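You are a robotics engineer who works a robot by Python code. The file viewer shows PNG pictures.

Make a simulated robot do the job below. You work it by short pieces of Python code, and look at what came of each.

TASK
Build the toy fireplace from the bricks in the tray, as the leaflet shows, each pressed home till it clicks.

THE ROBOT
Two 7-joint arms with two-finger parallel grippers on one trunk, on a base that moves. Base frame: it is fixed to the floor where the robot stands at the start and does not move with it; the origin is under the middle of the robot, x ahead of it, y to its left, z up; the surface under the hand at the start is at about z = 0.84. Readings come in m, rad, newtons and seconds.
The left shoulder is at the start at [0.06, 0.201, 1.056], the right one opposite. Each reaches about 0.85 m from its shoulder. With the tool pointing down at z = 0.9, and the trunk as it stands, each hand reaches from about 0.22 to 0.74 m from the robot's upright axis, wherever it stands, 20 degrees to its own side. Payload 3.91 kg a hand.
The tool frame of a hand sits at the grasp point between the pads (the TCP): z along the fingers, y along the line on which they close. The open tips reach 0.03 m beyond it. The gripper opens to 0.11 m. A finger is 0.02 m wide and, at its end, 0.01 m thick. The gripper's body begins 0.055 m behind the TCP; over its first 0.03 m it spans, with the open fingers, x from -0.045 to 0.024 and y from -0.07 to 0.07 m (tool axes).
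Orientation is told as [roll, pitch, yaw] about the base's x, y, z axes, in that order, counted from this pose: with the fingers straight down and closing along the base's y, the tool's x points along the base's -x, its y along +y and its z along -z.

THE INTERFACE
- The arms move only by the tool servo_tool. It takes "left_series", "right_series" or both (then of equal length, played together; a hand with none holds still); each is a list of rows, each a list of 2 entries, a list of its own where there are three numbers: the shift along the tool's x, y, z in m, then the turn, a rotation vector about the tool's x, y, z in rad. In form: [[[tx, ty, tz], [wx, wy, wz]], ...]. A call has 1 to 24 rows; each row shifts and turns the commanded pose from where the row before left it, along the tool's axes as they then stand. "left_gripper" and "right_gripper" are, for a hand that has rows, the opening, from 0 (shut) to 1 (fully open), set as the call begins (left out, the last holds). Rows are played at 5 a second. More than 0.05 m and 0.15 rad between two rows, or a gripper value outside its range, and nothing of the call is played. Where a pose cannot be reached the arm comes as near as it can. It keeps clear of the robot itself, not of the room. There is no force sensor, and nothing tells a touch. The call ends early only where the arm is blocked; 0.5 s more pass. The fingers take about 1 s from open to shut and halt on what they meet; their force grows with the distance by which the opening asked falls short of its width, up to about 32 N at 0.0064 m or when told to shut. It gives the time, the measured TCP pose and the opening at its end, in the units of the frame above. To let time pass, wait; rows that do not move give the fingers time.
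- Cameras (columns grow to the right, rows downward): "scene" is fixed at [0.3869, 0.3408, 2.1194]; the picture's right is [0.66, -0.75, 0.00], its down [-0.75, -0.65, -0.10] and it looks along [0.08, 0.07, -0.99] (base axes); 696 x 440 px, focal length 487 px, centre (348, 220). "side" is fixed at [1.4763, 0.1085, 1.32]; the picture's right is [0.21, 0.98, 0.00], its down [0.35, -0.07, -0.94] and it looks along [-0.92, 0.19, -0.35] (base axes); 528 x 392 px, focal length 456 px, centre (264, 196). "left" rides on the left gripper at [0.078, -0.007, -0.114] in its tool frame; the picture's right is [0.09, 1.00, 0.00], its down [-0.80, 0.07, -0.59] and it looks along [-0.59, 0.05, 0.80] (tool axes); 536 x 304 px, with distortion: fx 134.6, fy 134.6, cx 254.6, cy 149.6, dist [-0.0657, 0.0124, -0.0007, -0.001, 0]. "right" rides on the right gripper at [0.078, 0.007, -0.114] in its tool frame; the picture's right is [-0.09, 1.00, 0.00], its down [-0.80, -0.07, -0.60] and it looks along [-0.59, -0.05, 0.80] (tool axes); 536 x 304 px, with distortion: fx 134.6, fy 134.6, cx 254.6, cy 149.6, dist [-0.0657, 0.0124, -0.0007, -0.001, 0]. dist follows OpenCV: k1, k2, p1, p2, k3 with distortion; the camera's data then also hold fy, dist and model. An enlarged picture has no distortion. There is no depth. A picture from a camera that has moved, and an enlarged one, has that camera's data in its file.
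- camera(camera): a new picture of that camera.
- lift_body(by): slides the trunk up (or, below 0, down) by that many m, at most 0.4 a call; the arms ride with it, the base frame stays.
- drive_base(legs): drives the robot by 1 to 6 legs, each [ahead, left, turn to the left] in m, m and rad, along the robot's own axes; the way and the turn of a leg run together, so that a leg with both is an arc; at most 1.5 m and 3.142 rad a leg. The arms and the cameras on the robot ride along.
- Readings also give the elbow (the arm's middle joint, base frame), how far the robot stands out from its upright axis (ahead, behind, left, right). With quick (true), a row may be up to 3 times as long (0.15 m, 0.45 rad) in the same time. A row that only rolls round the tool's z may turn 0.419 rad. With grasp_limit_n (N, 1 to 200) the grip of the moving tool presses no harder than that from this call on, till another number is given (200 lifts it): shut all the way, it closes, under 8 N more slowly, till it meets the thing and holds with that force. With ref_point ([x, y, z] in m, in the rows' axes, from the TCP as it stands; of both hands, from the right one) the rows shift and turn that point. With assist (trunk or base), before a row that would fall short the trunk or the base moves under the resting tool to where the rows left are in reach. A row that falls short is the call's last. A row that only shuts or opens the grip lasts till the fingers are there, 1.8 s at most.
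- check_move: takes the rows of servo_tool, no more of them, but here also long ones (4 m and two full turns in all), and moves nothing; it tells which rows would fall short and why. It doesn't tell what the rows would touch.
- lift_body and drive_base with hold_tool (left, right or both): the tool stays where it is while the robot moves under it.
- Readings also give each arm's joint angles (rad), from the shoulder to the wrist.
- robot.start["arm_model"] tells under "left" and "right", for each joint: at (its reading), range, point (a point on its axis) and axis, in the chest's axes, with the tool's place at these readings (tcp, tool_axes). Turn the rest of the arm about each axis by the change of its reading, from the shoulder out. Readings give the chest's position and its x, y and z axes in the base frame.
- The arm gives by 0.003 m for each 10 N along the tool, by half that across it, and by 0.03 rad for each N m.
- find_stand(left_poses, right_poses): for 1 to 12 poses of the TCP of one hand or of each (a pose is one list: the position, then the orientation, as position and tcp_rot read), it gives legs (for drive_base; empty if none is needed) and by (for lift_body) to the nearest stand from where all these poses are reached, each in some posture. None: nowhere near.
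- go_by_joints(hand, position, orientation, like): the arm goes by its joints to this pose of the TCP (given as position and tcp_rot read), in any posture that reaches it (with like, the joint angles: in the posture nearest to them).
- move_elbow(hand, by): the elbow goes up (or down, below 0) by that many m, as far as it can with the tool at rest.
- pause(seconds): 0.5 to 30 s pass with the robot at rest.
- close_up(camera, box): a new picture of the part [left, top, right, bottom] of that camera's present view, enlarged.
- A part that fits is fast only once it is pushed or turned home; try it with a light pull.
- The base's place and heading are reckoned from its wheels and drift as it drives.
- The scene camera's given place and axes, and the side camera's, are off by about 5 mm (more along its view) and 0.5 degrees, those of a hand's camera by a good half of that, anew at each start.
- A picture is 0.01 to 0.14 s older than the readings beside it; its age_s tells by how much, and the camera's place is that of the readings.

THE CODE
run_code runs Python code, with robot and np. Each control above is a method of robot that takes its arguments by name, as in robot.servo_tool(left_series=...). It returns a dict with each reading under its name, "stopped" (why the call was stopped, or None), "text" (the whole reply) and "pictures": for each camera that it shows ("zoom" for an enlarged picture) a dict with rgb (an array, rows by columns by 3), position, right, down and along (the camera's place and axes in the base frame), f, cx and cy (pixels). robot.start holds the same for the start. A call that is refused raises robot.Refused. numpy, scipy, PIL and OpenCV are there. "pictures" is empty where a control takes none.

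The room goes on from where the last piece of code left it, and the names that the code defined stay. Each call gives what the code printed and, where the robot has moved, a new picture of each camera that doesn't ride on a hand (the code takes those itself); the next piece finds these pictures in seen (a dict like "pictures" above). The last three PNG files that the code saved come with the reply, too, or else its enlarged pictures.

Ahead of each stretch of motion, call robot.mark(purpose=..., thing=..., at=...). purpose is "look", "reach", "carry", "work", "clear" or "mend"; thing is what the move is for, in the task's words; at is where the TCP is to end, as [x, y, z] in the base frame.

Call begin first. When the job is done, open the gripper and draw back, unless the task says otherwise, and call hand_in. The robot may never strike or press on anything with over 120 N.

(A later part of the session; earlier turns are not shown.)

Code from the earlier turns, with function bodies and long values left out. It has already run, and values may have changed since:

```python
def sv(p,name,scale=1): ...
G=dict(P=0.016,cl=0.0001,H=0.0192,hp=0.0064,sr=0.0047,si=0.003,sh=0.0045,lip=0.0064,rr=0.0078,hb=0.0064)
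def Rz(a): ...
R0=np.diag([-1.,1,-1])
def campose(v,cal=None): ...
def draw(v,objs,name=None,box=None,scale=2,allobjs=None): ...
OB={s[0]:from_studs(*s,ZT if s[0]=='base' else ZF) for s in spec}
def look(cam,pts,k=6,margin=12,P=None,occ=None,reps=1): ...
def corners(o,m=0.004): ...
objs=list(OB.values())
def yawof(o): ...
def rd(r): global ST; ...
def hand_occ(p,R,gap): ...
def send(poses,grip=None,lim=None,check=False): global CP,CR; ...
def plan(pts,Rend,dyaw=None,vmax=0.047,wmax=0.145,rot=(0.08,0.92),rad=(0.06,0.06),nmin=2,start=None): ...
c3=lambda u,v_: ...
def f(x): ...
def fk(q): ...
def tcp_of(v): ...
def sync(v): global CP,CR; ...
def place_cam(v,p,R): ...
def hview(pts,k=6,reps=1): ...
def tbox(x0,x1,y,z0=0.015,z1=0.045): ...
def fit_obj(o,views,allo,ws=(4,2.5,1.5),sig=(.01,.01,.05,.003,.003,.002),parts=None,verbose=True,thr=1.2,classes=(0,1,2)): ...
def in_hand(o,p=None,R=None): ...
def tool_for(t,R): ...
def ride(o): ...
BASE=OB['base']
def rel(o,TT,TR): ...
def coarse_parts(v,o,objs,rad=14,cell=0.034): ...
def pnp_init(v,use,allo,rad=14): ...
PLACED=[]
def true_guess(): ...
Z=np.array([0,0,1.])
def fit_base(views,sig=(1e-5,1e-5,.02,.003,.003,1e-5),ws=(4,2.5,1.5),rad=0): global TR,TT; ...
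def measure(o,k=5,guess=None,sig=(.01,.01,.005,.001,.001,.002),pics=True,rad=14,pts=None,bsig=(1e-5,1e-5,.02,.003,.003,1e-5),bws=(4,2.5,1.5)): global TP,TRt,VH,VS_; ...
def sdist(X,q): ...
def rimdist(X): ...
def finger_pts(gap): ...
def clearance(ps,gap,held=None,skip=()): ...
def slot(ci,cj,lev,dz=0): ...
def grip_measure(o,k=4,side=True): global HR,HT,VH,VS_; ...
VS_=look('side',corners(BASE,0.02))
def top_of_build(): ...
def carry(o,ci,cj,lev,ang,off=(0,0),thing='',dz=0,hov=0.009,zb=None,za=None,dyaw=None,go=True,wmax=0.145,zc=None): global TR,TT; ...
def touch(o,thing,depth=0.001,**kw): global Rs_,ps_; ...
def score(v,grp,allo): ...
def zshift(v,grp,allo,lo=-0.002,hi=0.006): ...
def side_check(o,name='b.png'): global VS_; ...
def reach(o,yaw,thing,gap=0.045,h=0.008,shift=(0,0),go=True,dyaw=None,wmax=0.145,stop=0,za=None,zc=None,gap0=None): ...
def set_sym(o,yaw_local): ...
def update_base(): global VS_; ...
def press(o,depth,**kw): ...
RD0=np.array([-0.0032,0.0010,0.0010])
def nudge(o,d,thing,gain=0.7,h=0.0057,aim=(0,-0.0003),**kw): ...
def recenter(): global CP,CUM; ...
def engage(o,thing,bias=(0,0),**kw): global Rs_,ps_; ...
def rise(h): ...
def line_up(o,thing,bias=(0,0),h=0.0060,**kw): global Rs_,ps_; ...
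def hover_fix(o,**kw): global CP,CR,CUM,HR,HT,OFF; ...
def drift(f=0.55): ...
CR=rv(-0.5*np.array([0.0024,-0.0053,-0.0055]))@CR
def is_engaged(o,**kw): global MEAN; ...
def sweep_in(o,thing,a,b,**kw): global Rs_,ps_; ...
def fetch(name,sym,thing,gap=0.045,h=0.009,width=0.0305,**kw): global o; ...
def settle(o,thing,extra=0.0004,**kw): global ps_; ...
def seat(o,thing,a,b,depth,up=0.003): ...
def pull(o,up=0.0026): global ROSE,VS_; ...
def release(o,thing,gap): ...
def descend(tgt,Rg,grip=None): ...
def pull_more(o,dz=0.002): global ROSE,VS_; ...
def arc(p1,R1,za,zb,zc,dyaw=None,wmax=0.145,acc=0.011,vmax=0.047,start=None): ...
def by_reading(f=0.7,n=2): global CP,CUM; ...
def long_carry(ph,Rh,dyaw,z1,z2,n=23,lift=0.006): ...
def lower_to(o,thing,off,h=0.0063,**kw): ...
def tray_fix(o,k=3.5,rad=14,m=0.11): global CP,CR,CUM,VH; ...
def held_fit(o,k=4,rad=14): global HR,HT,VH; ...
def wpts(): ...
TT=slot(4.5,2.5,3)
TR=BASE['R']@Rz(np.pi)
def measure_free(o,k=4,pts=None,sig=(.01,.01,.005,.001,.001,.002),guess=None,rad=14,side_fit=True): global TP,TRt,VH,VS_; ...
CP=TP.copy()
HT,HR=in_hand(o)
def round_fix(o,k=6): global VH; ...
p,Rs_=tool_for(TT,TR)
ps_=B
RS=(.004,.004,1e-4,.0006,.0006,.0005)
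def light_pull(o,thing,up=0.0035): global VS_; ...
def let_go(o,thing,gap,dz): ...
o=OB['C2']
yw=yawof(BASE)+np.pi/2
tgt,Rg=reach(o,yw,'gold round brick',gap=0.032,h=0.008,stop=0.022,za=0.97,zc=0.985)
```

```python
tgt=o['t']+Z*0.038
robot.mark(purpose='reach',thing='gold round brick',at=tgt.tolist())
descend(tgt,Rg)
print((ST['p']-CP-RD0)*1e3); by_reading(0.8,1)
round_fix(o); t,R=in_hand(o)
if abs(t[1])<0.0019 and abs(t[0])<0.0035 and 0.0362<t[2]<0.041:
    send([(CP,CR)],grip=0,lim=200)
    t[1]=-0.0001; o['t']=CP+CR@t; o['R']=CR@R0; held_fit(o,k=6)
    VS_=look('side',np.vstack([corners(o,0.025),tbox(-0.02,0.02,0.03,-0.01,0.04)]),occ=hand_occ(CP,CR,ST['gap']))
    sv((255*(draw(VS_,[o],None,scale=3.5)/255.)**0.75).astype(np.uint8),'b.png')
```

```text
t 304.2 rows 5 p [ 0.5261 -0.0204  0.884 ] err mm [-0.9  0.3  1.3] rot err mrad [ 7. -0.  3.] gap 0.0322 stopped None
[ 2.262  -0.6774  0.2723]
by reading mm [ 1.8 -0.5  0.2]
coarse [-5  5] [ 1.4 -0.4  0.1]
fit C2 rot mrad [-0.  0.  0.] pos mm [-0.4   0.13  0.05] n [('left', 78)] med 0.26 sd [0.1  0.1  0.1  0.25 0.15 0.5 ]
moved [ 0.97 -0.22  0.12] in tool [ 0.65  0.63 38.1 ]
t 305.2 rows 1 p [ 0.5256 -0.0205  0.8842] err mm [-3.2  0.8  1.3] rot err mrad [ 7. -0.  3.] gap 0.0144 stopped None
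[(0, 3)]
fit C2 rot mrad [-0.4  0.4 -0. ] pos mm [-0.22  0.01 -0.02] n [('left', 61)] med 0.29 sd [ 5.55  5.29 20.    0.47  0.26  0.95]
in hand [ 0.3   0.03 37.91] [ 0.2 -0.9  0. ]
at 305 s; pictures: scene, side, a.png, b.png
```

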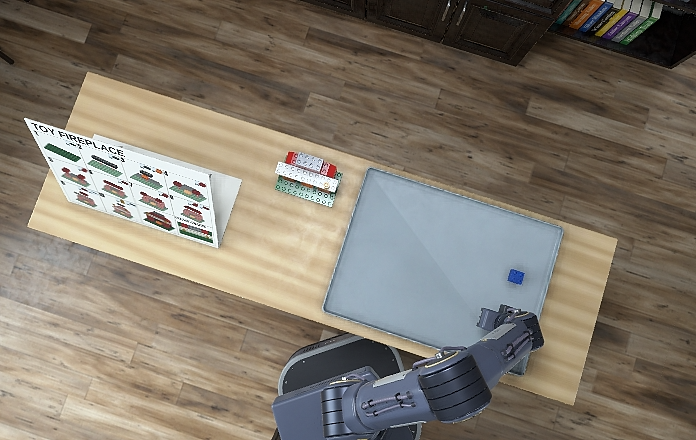

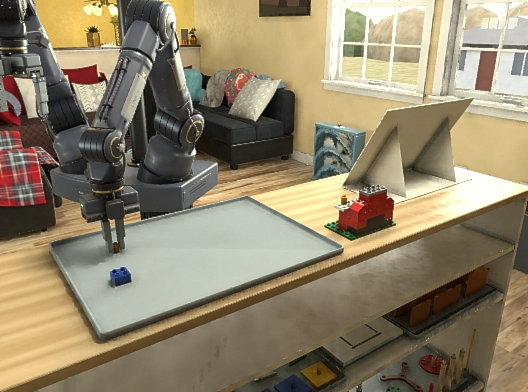

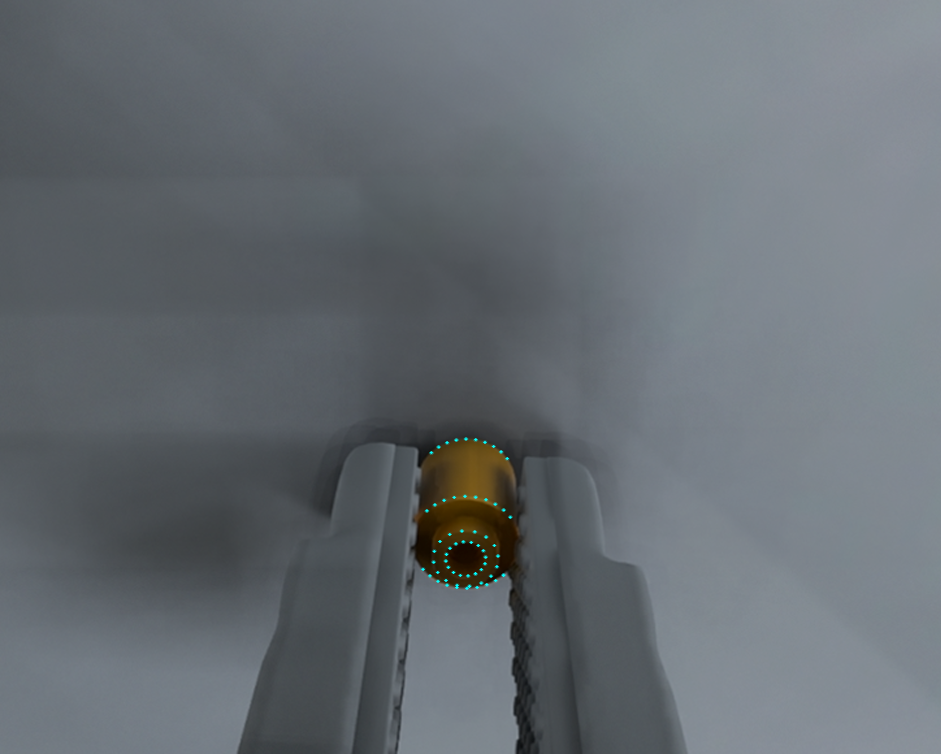

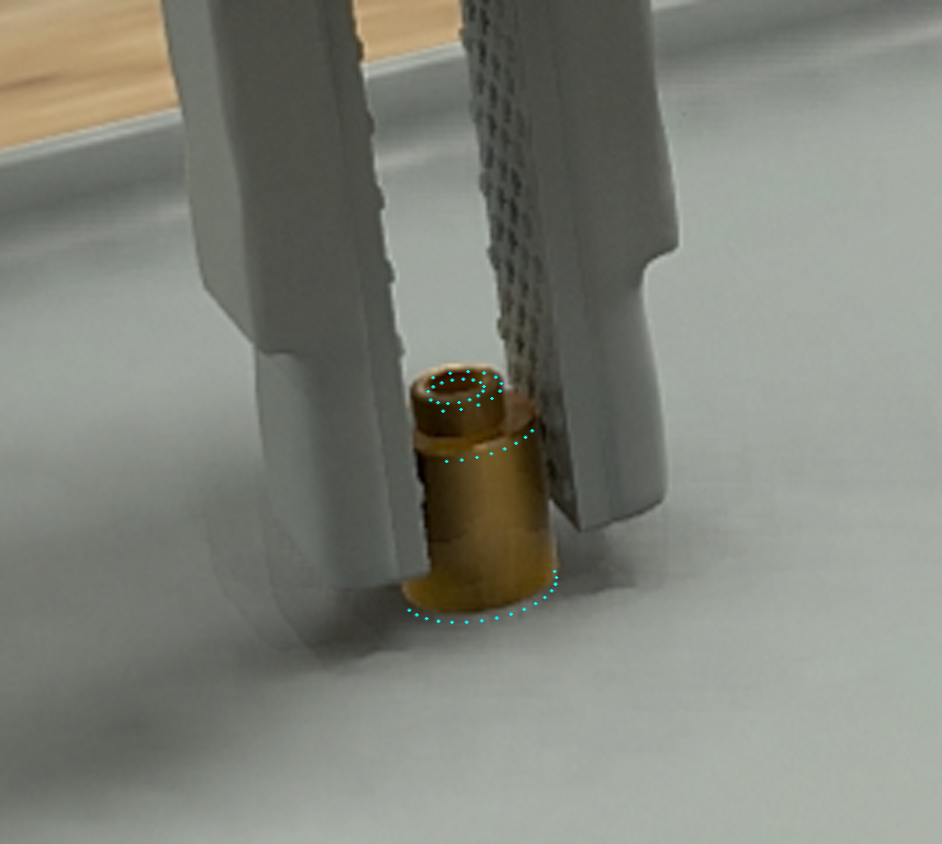

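```python
Rc,c=campose(VS_)
def pj(X):
    Y=(X-c)@Rc; return np.array([VS_['f']*Y[0]/Y[2]+VS_['cx'],VS_['f']*Y[1]/Y[2]+VS_['cy']])*3.5
cam=np.array([0.078,-0.007,-0.114]); topz=G['H']+G['sh']
top0=HT-np.array([0,0,topz]); ray=(top0-cam)/(top0-cam)[2]
for dz in np.arange(-0.0015,0.0016,0.0005):
    tp=top0+ray*dz
    print(round(dz*1e3,1), np.round(pj(CP+CR@tp)-pj(CP+CR@np.array([-0.010,0,0.030])),1), np.round((tp+[0,0,topz])*1e3,2))
print('seen',np.array([458,384])-np.array([505,551.5]))
print(pj(CP+CR@np.array([-0.010,0.0072,0.030])),pj(CP+CR@np.array([-0.010,-0.0072,0.030])))
im=VS_['rgb']; x0,y0,x1,y1=[int(v/3.5) for v in (380,340,680,640)]
sv((255*(im[y0:y1,x0:x1]/255.)**0.6).astype(np.uint8),'c.png',10); print(x0,y0)
```

```text
-1.5 [ -53.  -182.7] [ 1.2  -0.05 36.41]
-1.0 [ -51.2 -177.4] [ 0.9  -0.02 36.91]
-0.5 [ -49.5 -172.1] [ 0.6   0.01 37.41]
0.0 [ -47.8 -166.8] [ 0.3   0.03 37.91]
0.5 [ -46.1 -161.5] [-0.    0.06 38.41]
1.0 [ -44.3 -156.2] [-0.3   0.09 38.91]
1.5 [ -42.6 -150.9] [-0.61  0.11 39.41]
seen [ -47.  -167.5]
[571.7247 540.0156] [434.6891 576.4707]
108 97
at 305 s; pictures: c.png
```

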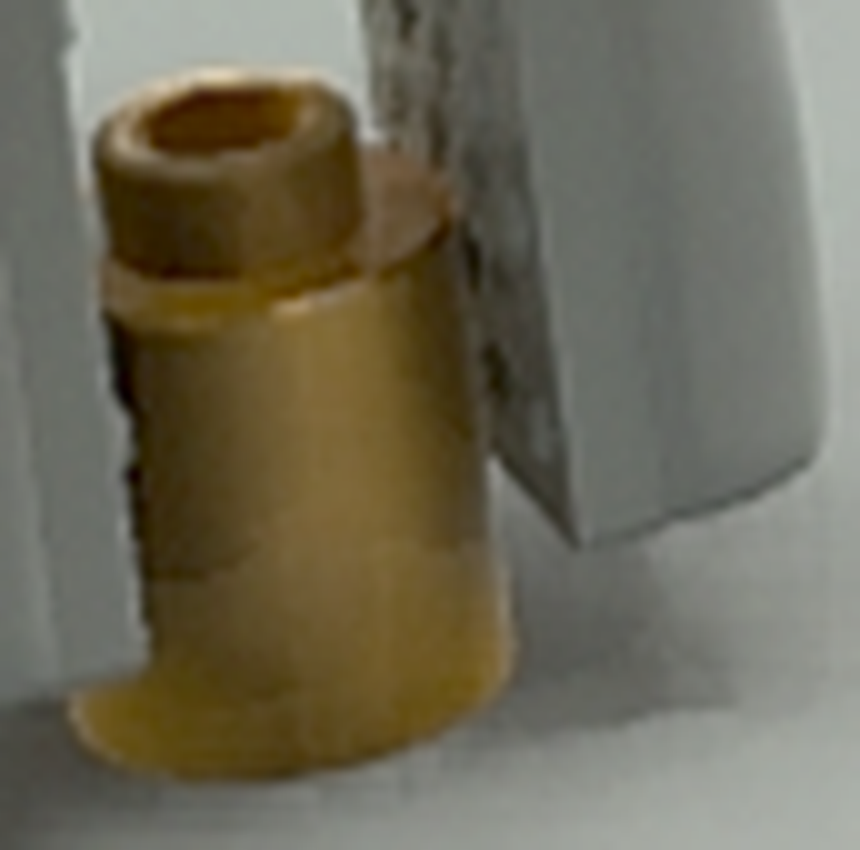

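```python
HR=R0.copy(); ride(o); recenter()
carry(o,1,2,3,np.pi/2,thing='gold round brick',dz=0.0064,hov=0.0105,zb=0.967,za=0.905,zc=0.992)
print((ST['p']-CP-RD0)*1e3)
by_reading(0.9,1)
RS=(.003,.003,1e-4,.0004,.0004,.0003)
d,w=hover_fix(o,sig=RS,k=6)
```

```text
21 yaw [ 0.  -0.  23.1] rim:96 rim:98 B:103 B:112 B:127 B:145 B:168 rim:182 rim:193 rim:164 rim:134 rim:109 W:92 C1:57 C1:34 C1:29 GP:30 GP:20 GP:15 W:10 W:6
every row is in reach
t 310.3 rows 21 p [0.4603 0.6217 0.958 ] err mm [-1.8  1.7  0.4] rot err mrad [6. 1. 3.] gap 0.0144 stopped None
q [ 1.196  0.632 -0.674  0.97   0.438  1.293 -0.806]
[ 1.4352  0.7274 -0.577 ]
by reading mm [ 1.3  0.7 -0.5]
Traceback (most recent call last):
  File "code23", line 10, in fit_obj
    ms=[m for v in views for q in grp for m in[match(v,q,allo,w=w,thr=thr,classes=classes)] if m]
                                               ~~~~~^^^^^^^^^^^^^^^^^^^^^^^^^^^^^^^^^^^^^^
  File "code18", line 7, in match
    m=_match(v,o,objs,w,classes,thr)
  File "code7", line 111, in match
    idx,X,T,C,uv=visible(v,o,objs,classes)
                 ~~~~~~~^^^^^^^^^^^^^^^^^^
  File "code7", line 101, in visible
    uv=pj(v,X); Hh,Ww=v['rgb'].shape[:2]
TypeError: pj() takes 1 positional argument but 2 were given
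at 310 s; pictures: scene, side, 1472_zoom.png, 1473_zoom.png
```

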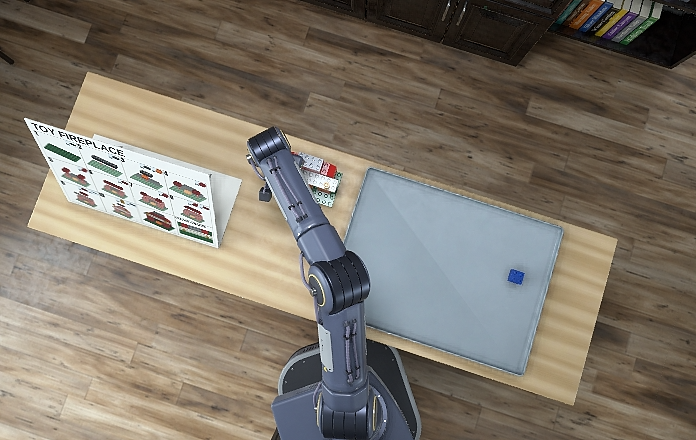

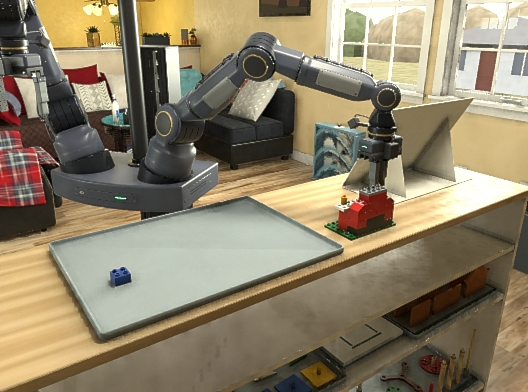

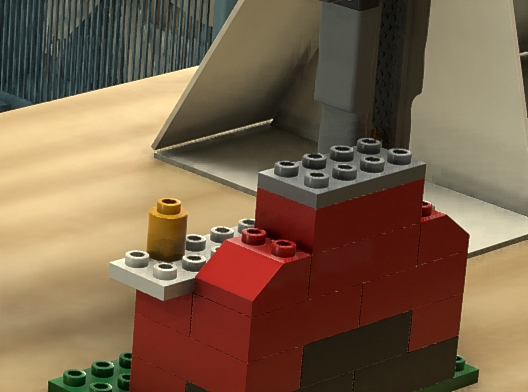

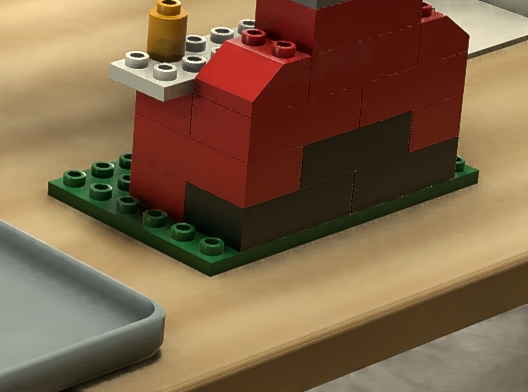

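```python
import linecache,re
for k,v in linecache.cache.items():
    if k.startswith('code') and len(v)==4:
        L=v[2]
        for i,l in enumerate(L):
            if re.match(r'def (pj|ray|cam|top|c)\(',l):
                j=i+1
                while j<len(L) and L[j].startswith(' '): j+=1
                print('#',k); print(''.join(L[i:j]))
```

```text
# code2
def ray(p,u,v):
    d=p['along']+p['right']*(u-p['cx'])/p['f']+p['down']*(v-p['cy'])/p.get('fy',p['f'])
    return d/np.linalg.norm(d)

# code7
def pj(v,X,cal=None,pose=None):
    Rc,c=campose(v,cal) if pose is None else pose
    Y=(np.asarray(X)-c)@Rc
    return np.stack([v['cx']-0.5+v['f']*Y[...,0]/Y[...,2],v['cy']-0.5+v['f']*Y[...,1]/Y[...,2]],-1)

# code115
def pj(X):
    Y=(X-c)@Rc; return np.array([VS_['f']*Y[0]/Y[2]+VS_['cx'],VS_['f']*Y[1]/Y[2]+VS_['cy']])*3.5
at 310 s; pictures: none, as the robot has not moved
```

```python
def ray(p,u,v):
    d=p['along']+p['right']*(u-p['cx'])/p['f']+p['down']*(v-p['cy'])/p.get('fy',p['f'])
    return d/np.linalg.norm(d)
def pj(v,X,cal=None,pose=None):
    Rc,c=campose(v,cal) if pose is None else pose
    Y=(np.asarray(X)-c)@Rc
    return np.stack([v['cx']-0.5+v['f']*Y[...,0]/Y[...,2],v['cy']-0.5+v['f']*Y[...,1]/Y[...,2]],-1)
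d,w=hover_fix(o,sig=RS,k=6)
```

```text
fit base rot mrad [ 0.  -0.  -0.5] pos mm [ 0.03 -0.    0.  ] n [('side', 466), ('side', 40), ('side', 66), ('side', 40)] med 0.36 sd [0.01 0.01 1.06 0.07 0.06 0.01]
pnp rot mrad [4.9511 0.8603 4.8444] pos mm [ 0.383  -0.8545  0.0766] n 2119 med 0.36 sd [0.6015 0.7082 0.4747 0.1531 0.1515 0.0789]
fit C2 rot mrad [-0.1  0.4  0. ] pos mm [-0.   -0.07  0.01] n [('left', 57)] med 0.47 sd [2.95 2.89 0.1  0.16 0.13 0.27]
true-cmd mm [0.1  0.04 0.2 ] mrad [5.  0.9 4.8] in hand [ 0.33 -0.03 37.9 ]
offset from seat (u,v,z) mm [-0.23  1.51 10.19] rot mrad [0.7 4.9 5.3]
true-raw uvz [-1.92  0.45  0.88]
at 310 s; pictures: a.png, b.png
```

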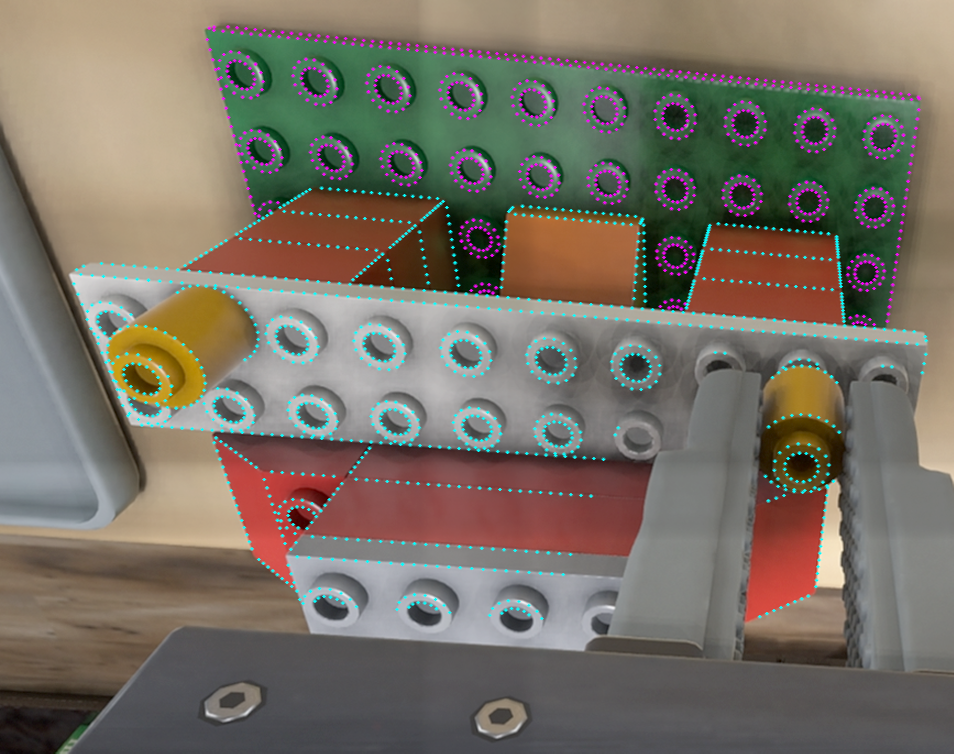

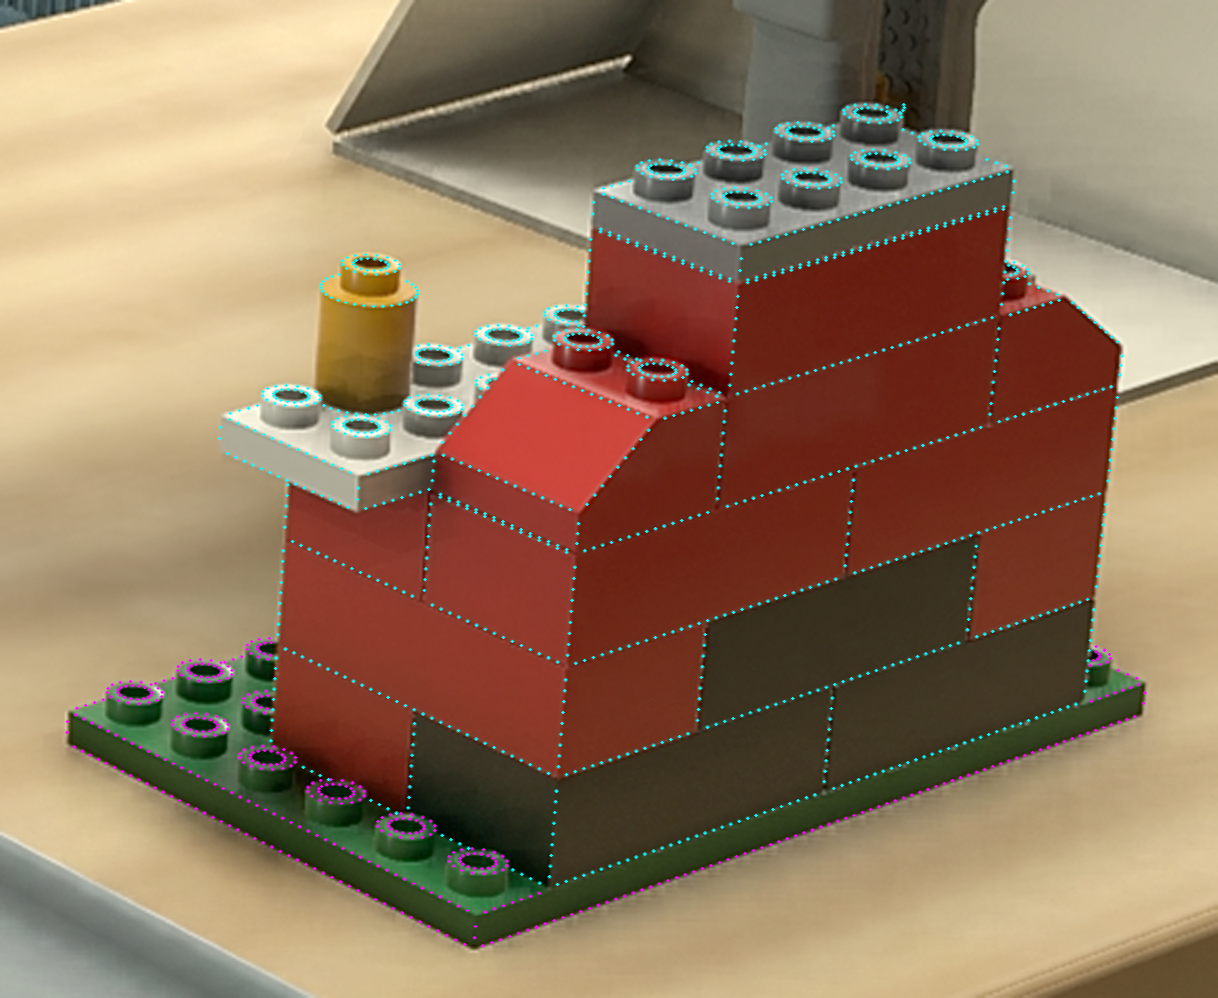

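```python
p,Rs_=tool_for(TT,TR)
robot.mark(purpose='work',thing='gold round brick',at=p.tolist())
A=p+BASE['R']@np.r_[0.0,0.0008,0]; B=p+BASE['R']@np.r_[0.0,0.0002,0]
send([(A+Z*0.0072,Rs_),(A+Z*0.0052,Rs_),(A*0.6+B*0.4+Z*0.004,Rs_),(B+Z*0.0031,Rs_),(B+Z*0.002,Rs_)]); ps_=B
ok=is_engaged(o,sig=RS,k=6)
```

```text
t 311.5 rows 5 p [0.4575 0.6216 0.9519] err mm [-4.8  1.5  2.8] rot err mrad [ 3. -0. -3.] gap 0.0144 stopped None
fit base rot mrad [ 0.  -0.   0.7] pos mm [-0.09  0.01  0.  ] n [('side', 467), ('side', 40), ('side', 66), ('side', 40)] med 0.35 sd [0.01 0.01 1.06 0.07 0.06 0.01]
pnp rot mrad [-1.3939  1.4781  0.9374] pos mm [ 0.5362  0.5611 -0.3209] n 2086 med 0.34 sd [0.6138 0.7061 0.4742 0.1484 0.1519 0.08  ]
fit C2 rot mrad [-0.2  0.2  0. ] pos mm [-0.05  0.   -0.  ] n [('left', 59)] med 0.35 sd [2.93 2.88 0.1  0.16 0.13 0.27]
true-cmd mm [-1.3   0.92  1.61] mrad [1.1 0.6 0.2] in hand [ 0.38 -0.01 37.9 ]
offset from seat (u,v,z) mm [-1.38 -0.58  3.61] rot mrad [-0.4  1.1 -0.4]
true-raw uvz [-3.28 -0.38  2.5 ]
engaged False
at 312 s; pictures: scene, side, a.png, b.png
```

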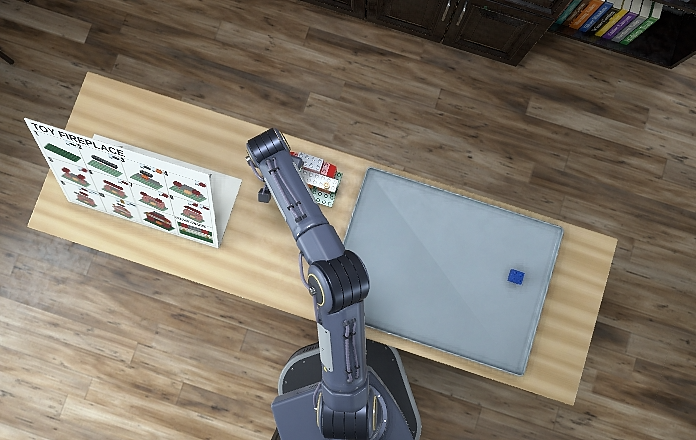

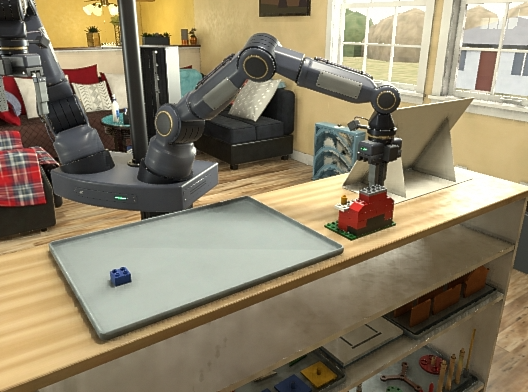

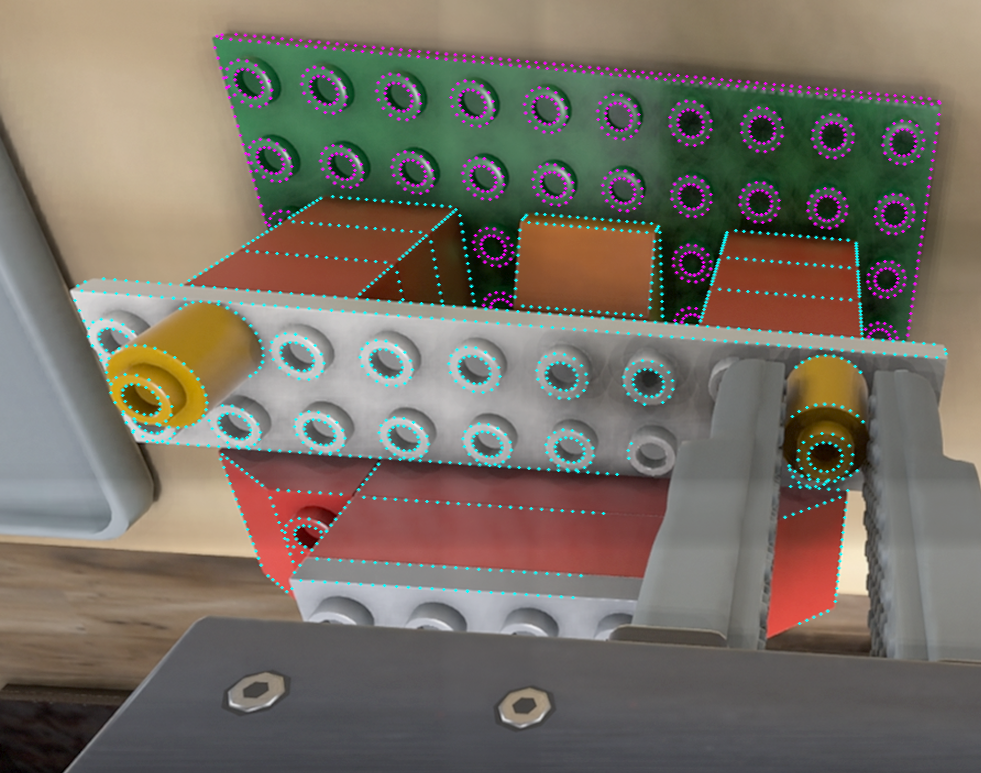

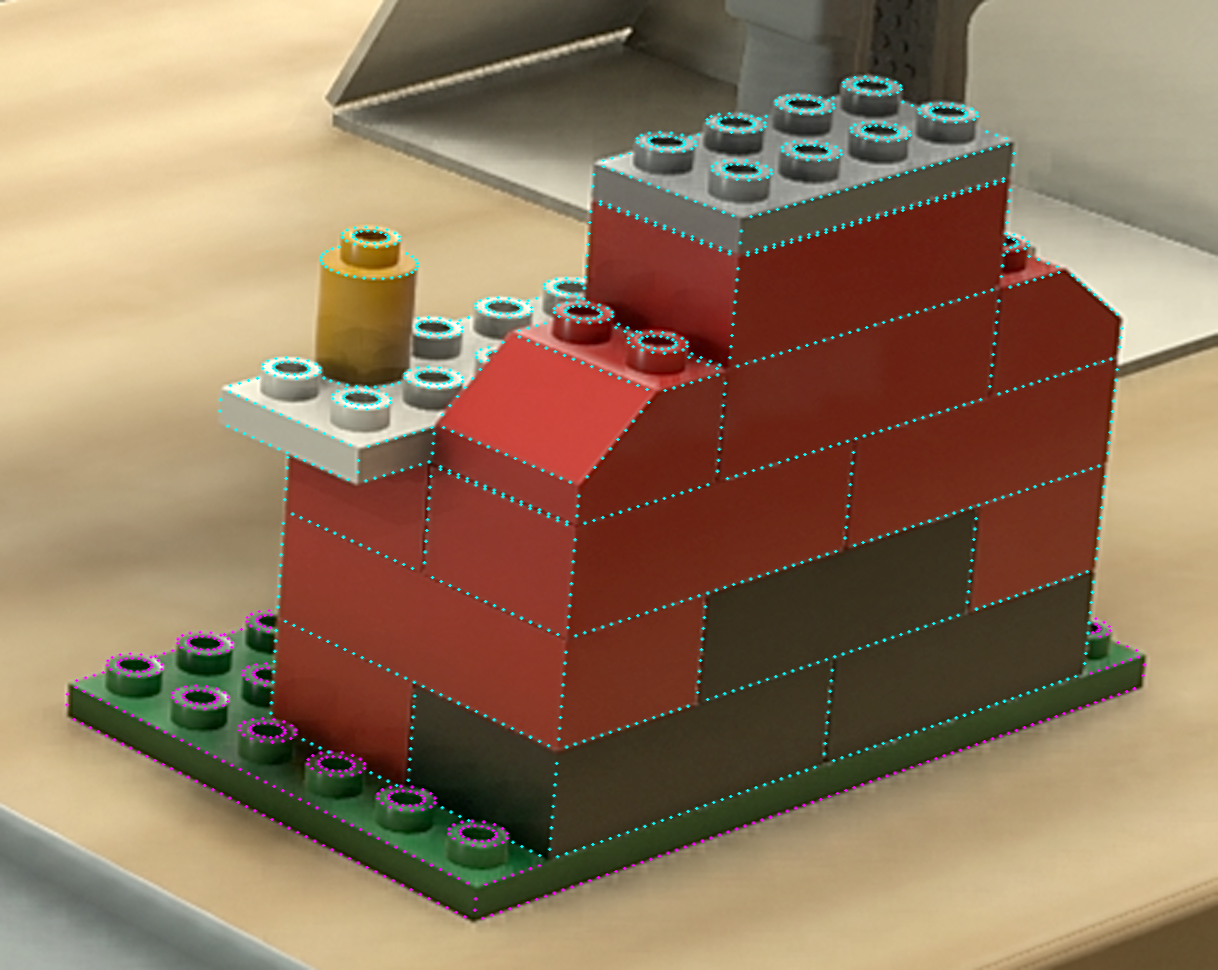

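```python
HT=np.array([0.0006,0,0.0375]); o['t']=TP+TRt@HT; rel(o,TT,TR)
ok=settle(o,'gold round brick',extra=0.0002,sig=RS,k=6)
```

```text
offset from seat (u,v,z) mm [-1.39 -0.8   4.01] rot mrad [-0.4  1.1 -0.4]
t 312.5 rows 4 p [0.4581 0.6205 0.951 ] err mm [-5.6  1.5  2.4] rot err mrad [ 3. -0. -3.] gap 0.0144 stopped None
fit base rot mrad [ 0.  -0.   0.5] pos mm [ 0.1  -0.19  0.  ] n [('side', 466), ('side', 40), ('side', 66), ('side', 40)] med 0.37 sd [0.01 0.01 1.06 0.07 0.06 0.01]
pnp rot mrad [-0.5688  0.4405  0.9291] pos mm [ 1.1133  0.4862 -0.3924] n 2065 med 0.37 sd [0.6309 0.7258 0.4834 0.152  0.1558 0.0791]
fit C2 rot mrad [-0.1  0.1  0. ] pos mm [ 0.03 -0.03 -0.  ] n [('left', 58)] med 0.39 sd [2.92 2.88 0.1  0.16 0.13 0.27]
true-cmd mm [-1.44  0.92  1.25] mrad [ 1.9 -0.4  0.2] in hand [ 0.58 -0.04 37.5 ]
offset from seat (u,v,z) mm [-0.07  0.05  3.15] rot mrad [ 1.   1.5 -0.9]
true-raw uvz [-3.34 -0.51  2.13]
engaged True
at 313 s; pictures: scene, side, a.png, b.png
```

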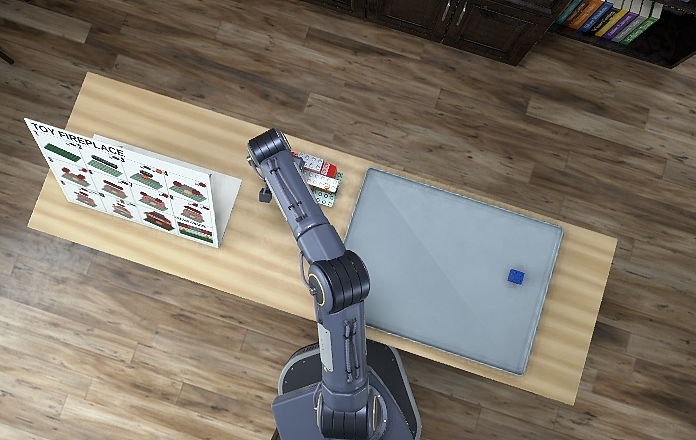

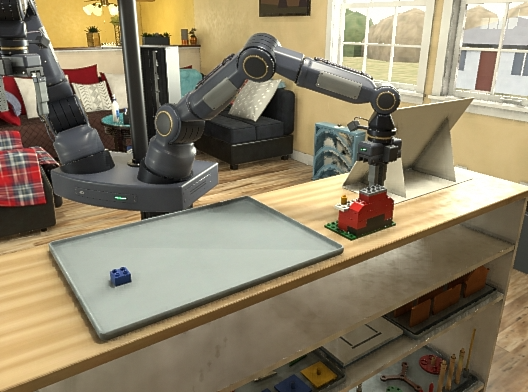

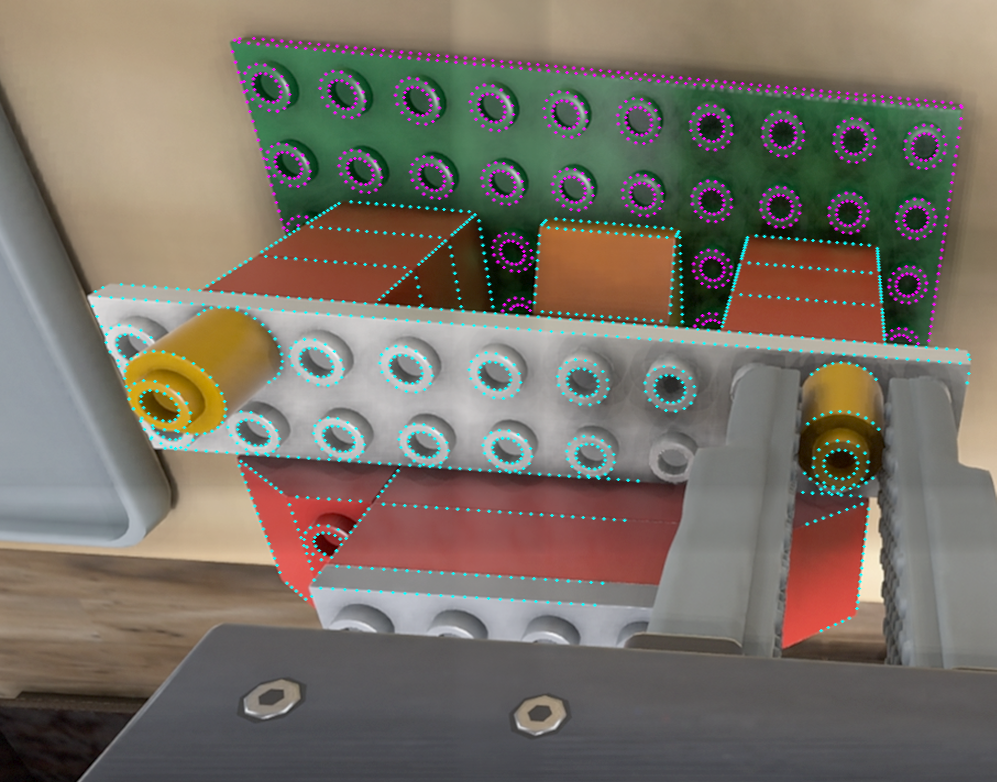

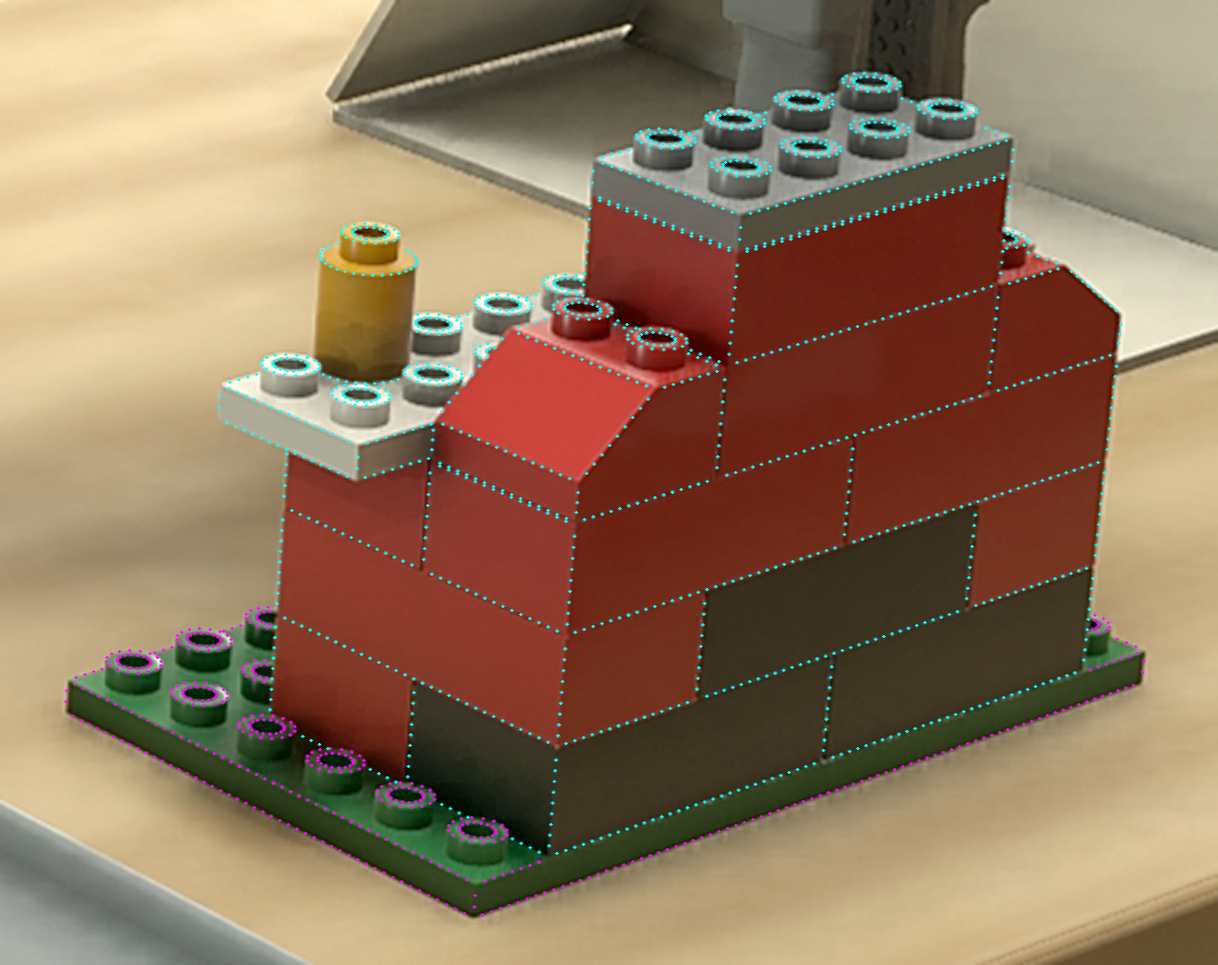

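```python
ok=press(o,0.0048,sig=RS,k=6)
if ok:
    robot.mark(purpose='work',thing='gold round brick',at=(ps_+Z*0.003).tolist())
    send([(ps_+Z*(CP-ps_)[2]*0.6,Rs_),(ps_-Z*0.001,Rs_)],grip=0,lim=1.0)
    send([(ps_+Z*0.001,Rs_),(ps_+Z*0.0024,Rs_),(ps_+Z*0.003,Rs_)])
    o['t']=TT.copy(); o['R']=TR.copy(); p,R=true_guess()
    VS_=look('side',np.vstack([corners(BASE),corners(o,0.01)]+[corners(q) for q in PLACED]),occ=hand_occ(p,R,ST['gap']))
    print('rise of build',zshift(VS_,[BASE]+PLACED,objs),'left slope',zshift(VS_,[OB['S1']],objs),'right slope',zshift(VS_,[OB['S2']],objs),'cap',zshift(VS_,[OB['GP']],objs))
    sv((255*(draw(VS_,objs,None,scale=2.5)/255.)**0.7).astype(np.uint8),'c.png')
```

```text
t 313.3 rows 2 p [0.4592 0.6207 0.9476] err mm [-4.5  1.7  5.3] rot err mrad [ 4.  0. -3.] gap 0.0144 stopped None
drop mm 3.4
fit base rot mrad [ 0.  -0.  -0.5] pos mm [ 0.1  -0.01  0.  ] n [('side', 467), ('side', 40), ('side', 66), ('side', 40)] med 0.34 sd [0.01 0.01 1.05 0.07 0.06 0.01]
pnp rot mrad [-0.2721  0.2474  0.0908] pos mm [ 0.1832  0.2513 -0.3952] n 2033 med 0.36 sd [0.6229 0.7245 0.4739 0.1488 0.151  0.0788]
fit C2 rot mrad [-0.1  0.1  0. ] pos mm [-0.02 -0.01 -0.01] n [('left', 48)] med 0.41 sd [2.98 2.98 0.1  0.18 0.13 0.27]
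true-cmd mm [-1.22  0.86  4.17] mrad [ 3.1 -0.2 -0.6] in hand [ 0.62 -0.01 37.51]
offset from seat (u,v,z) mm [-0.06  0.08 -0.25] rot mrad [ 1.3  2.8 -1.3]
home True
t 314.3 rows 2 p [0.4598 0.6204 0.9476] err mm [-3.9  1.4  1.5] rot err mrad [-1. -2. -2.] gap 0.0154 stopped None
t 315.2 rows 3 p [0.4592 0.6201 0.9498] err mm [-4.5  1.1 -0.3] rot err mrad [-3. -2. -2.] gap 0.0154 stopped None
rise of build (np.float64(0.8), np.float64(-0.6), 2.76) left slope (np.float64(2.6), np.float64(-0.6), 2.66) right slope (np.float64(0.6), np.float64(-0.6), 2.87) cap (np.float64(1.2), np.float64(-1.0), 3.06)
at 315 s; pictures: scene, side, a.png, b.png, c.png
```

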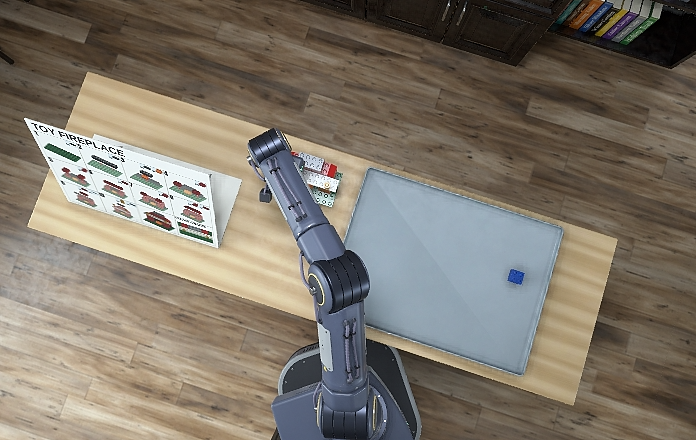

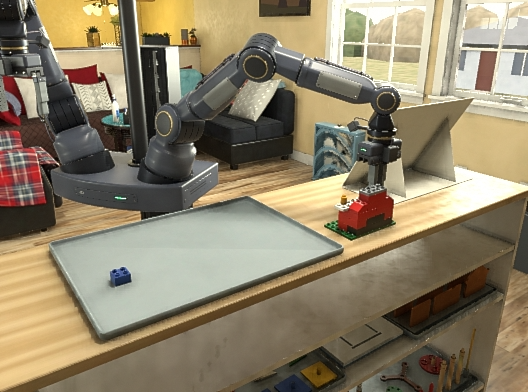

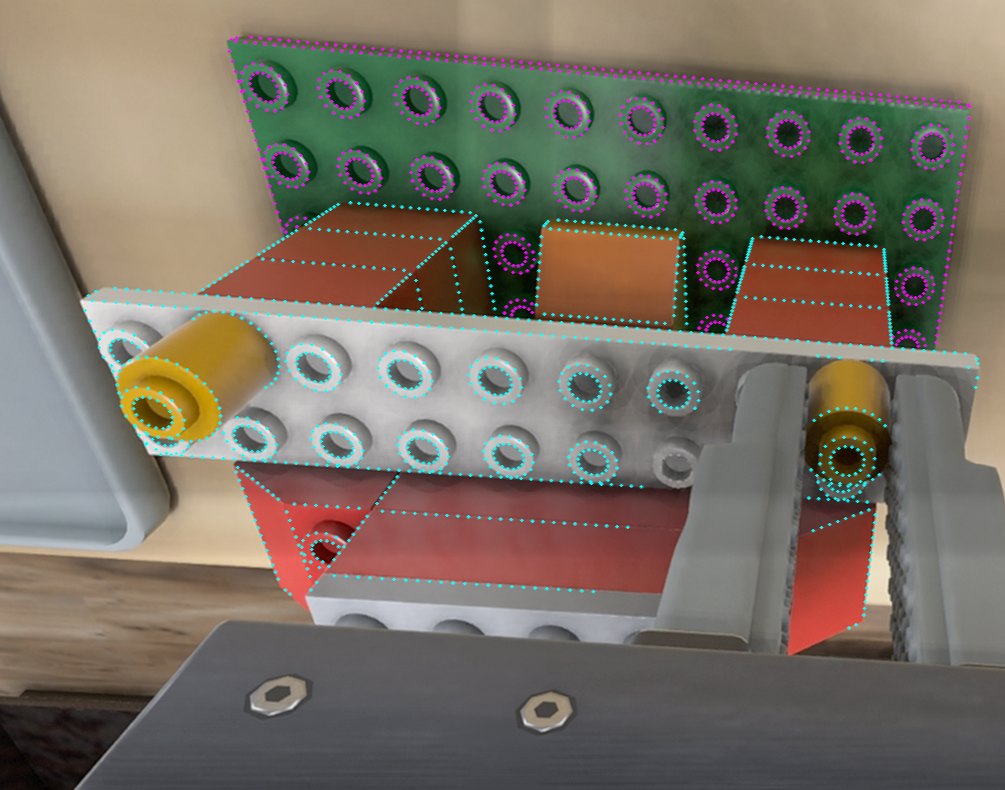

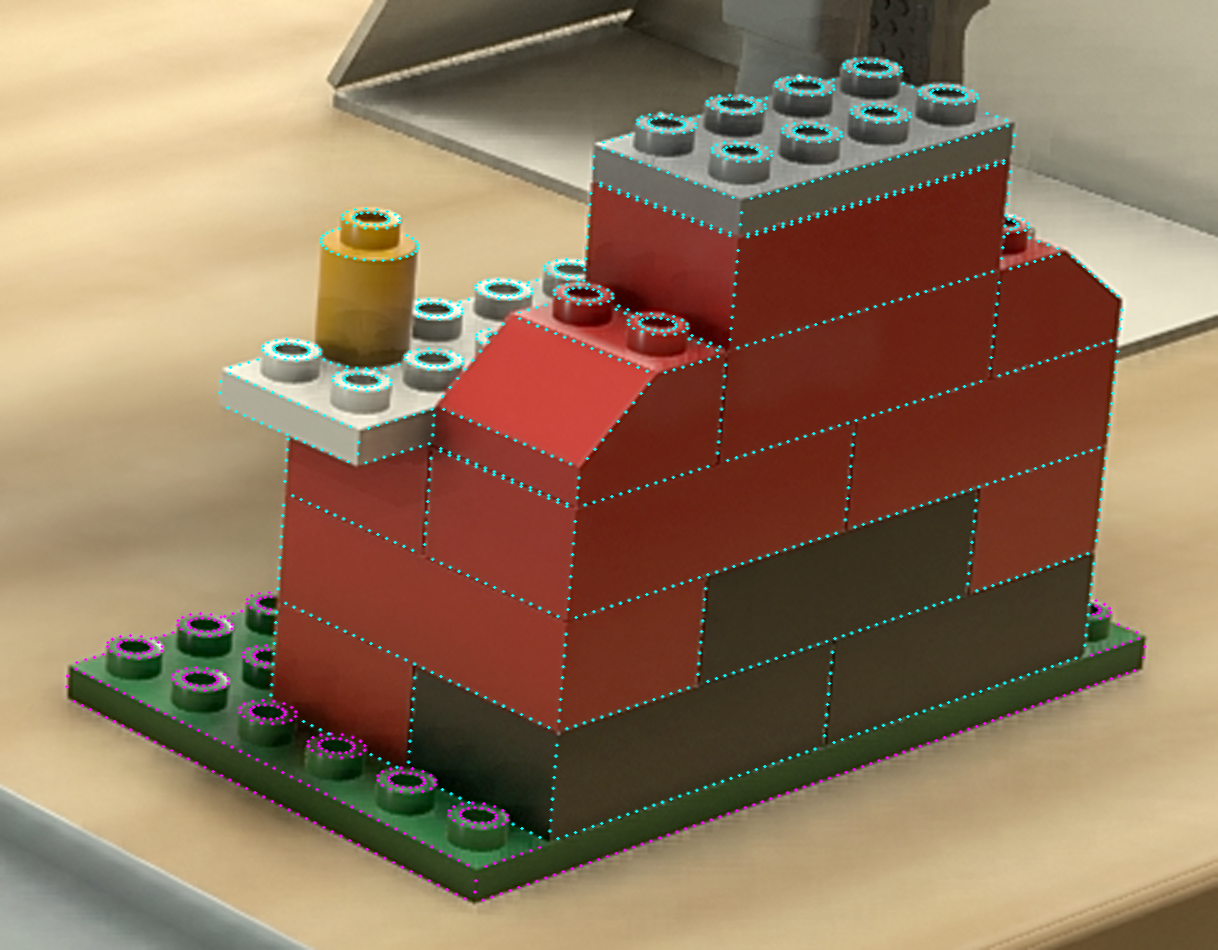

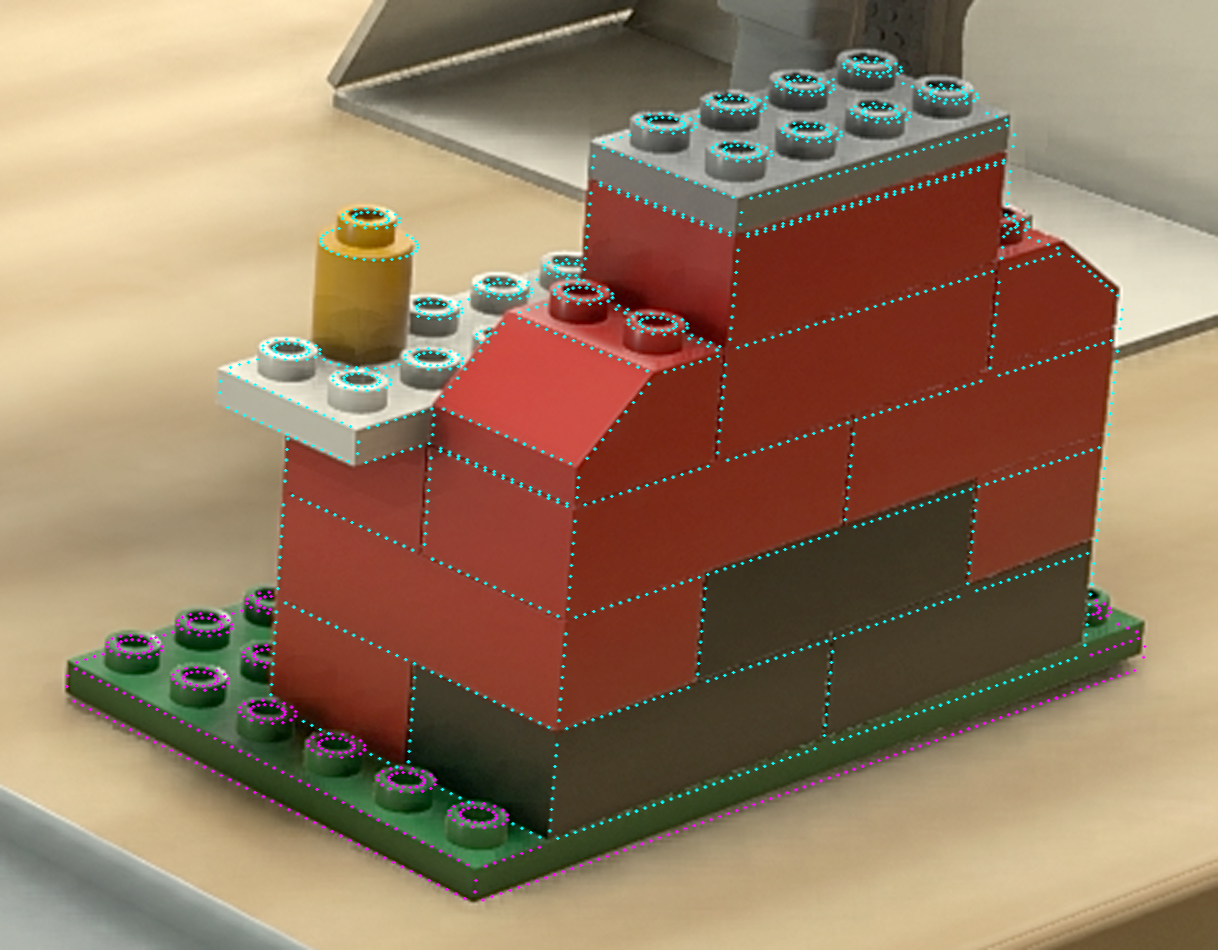

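```python
let_go(o,'gold round brick',0.05,0.0038)
end=BASE['t']*[1,1,0]+BASE['R']@np.array([0.0,-0.15,0])+Z*1.03
p0=CP.copy(); Pa=p0+Z*0.075; Pb=np.r_[(p0[:2]*0.6+end[:2]*0.4),1.03]
ps=[]
for k in range(1,11):
    s=k/10; s=0.5*s+0.5*s*s*(3-2*s)
    ps.append(((1-s)**3*p0+3*s*(1-s)**2*Pa+3*s*s*(1-s)*Pb+s**3*end,CR))
print(clearance(ps,0.05)); chk=send(ps,check=True); print(chk)
if 'every row' in chk:
    robot.mark(purpose='clear',thing='toy fireplace',at=end.tolist()); send(ps)
```

```text
t 315.7 rows 2 p [0.4585 0.6193 0.9476] err mm [-5.2  0.3  1.3] rot err mrad [-3. -2. -2.] gap 0.0154 stopped None
t 316.7 rows 1 p [0.4589 0.6197 0.9475] err mm [-4.8  0.7  1.2] rot err mrad [-3. -1. -1.] gap 0.0503 stopped None
W:10 R6:15 GP:21 GP:37 C2:51 C2:66 C2:84 C2:102 C2:121 C2:137
every row is in reach
t 319.2 rows 10 p [0.3487 0.5141 1.029 ] err mm [-4.6  1.7 -1. ] rot err mrad [-2. -3. -1.] gap 0.0503 stopped None
at 319 s; pictures: scene, side
```

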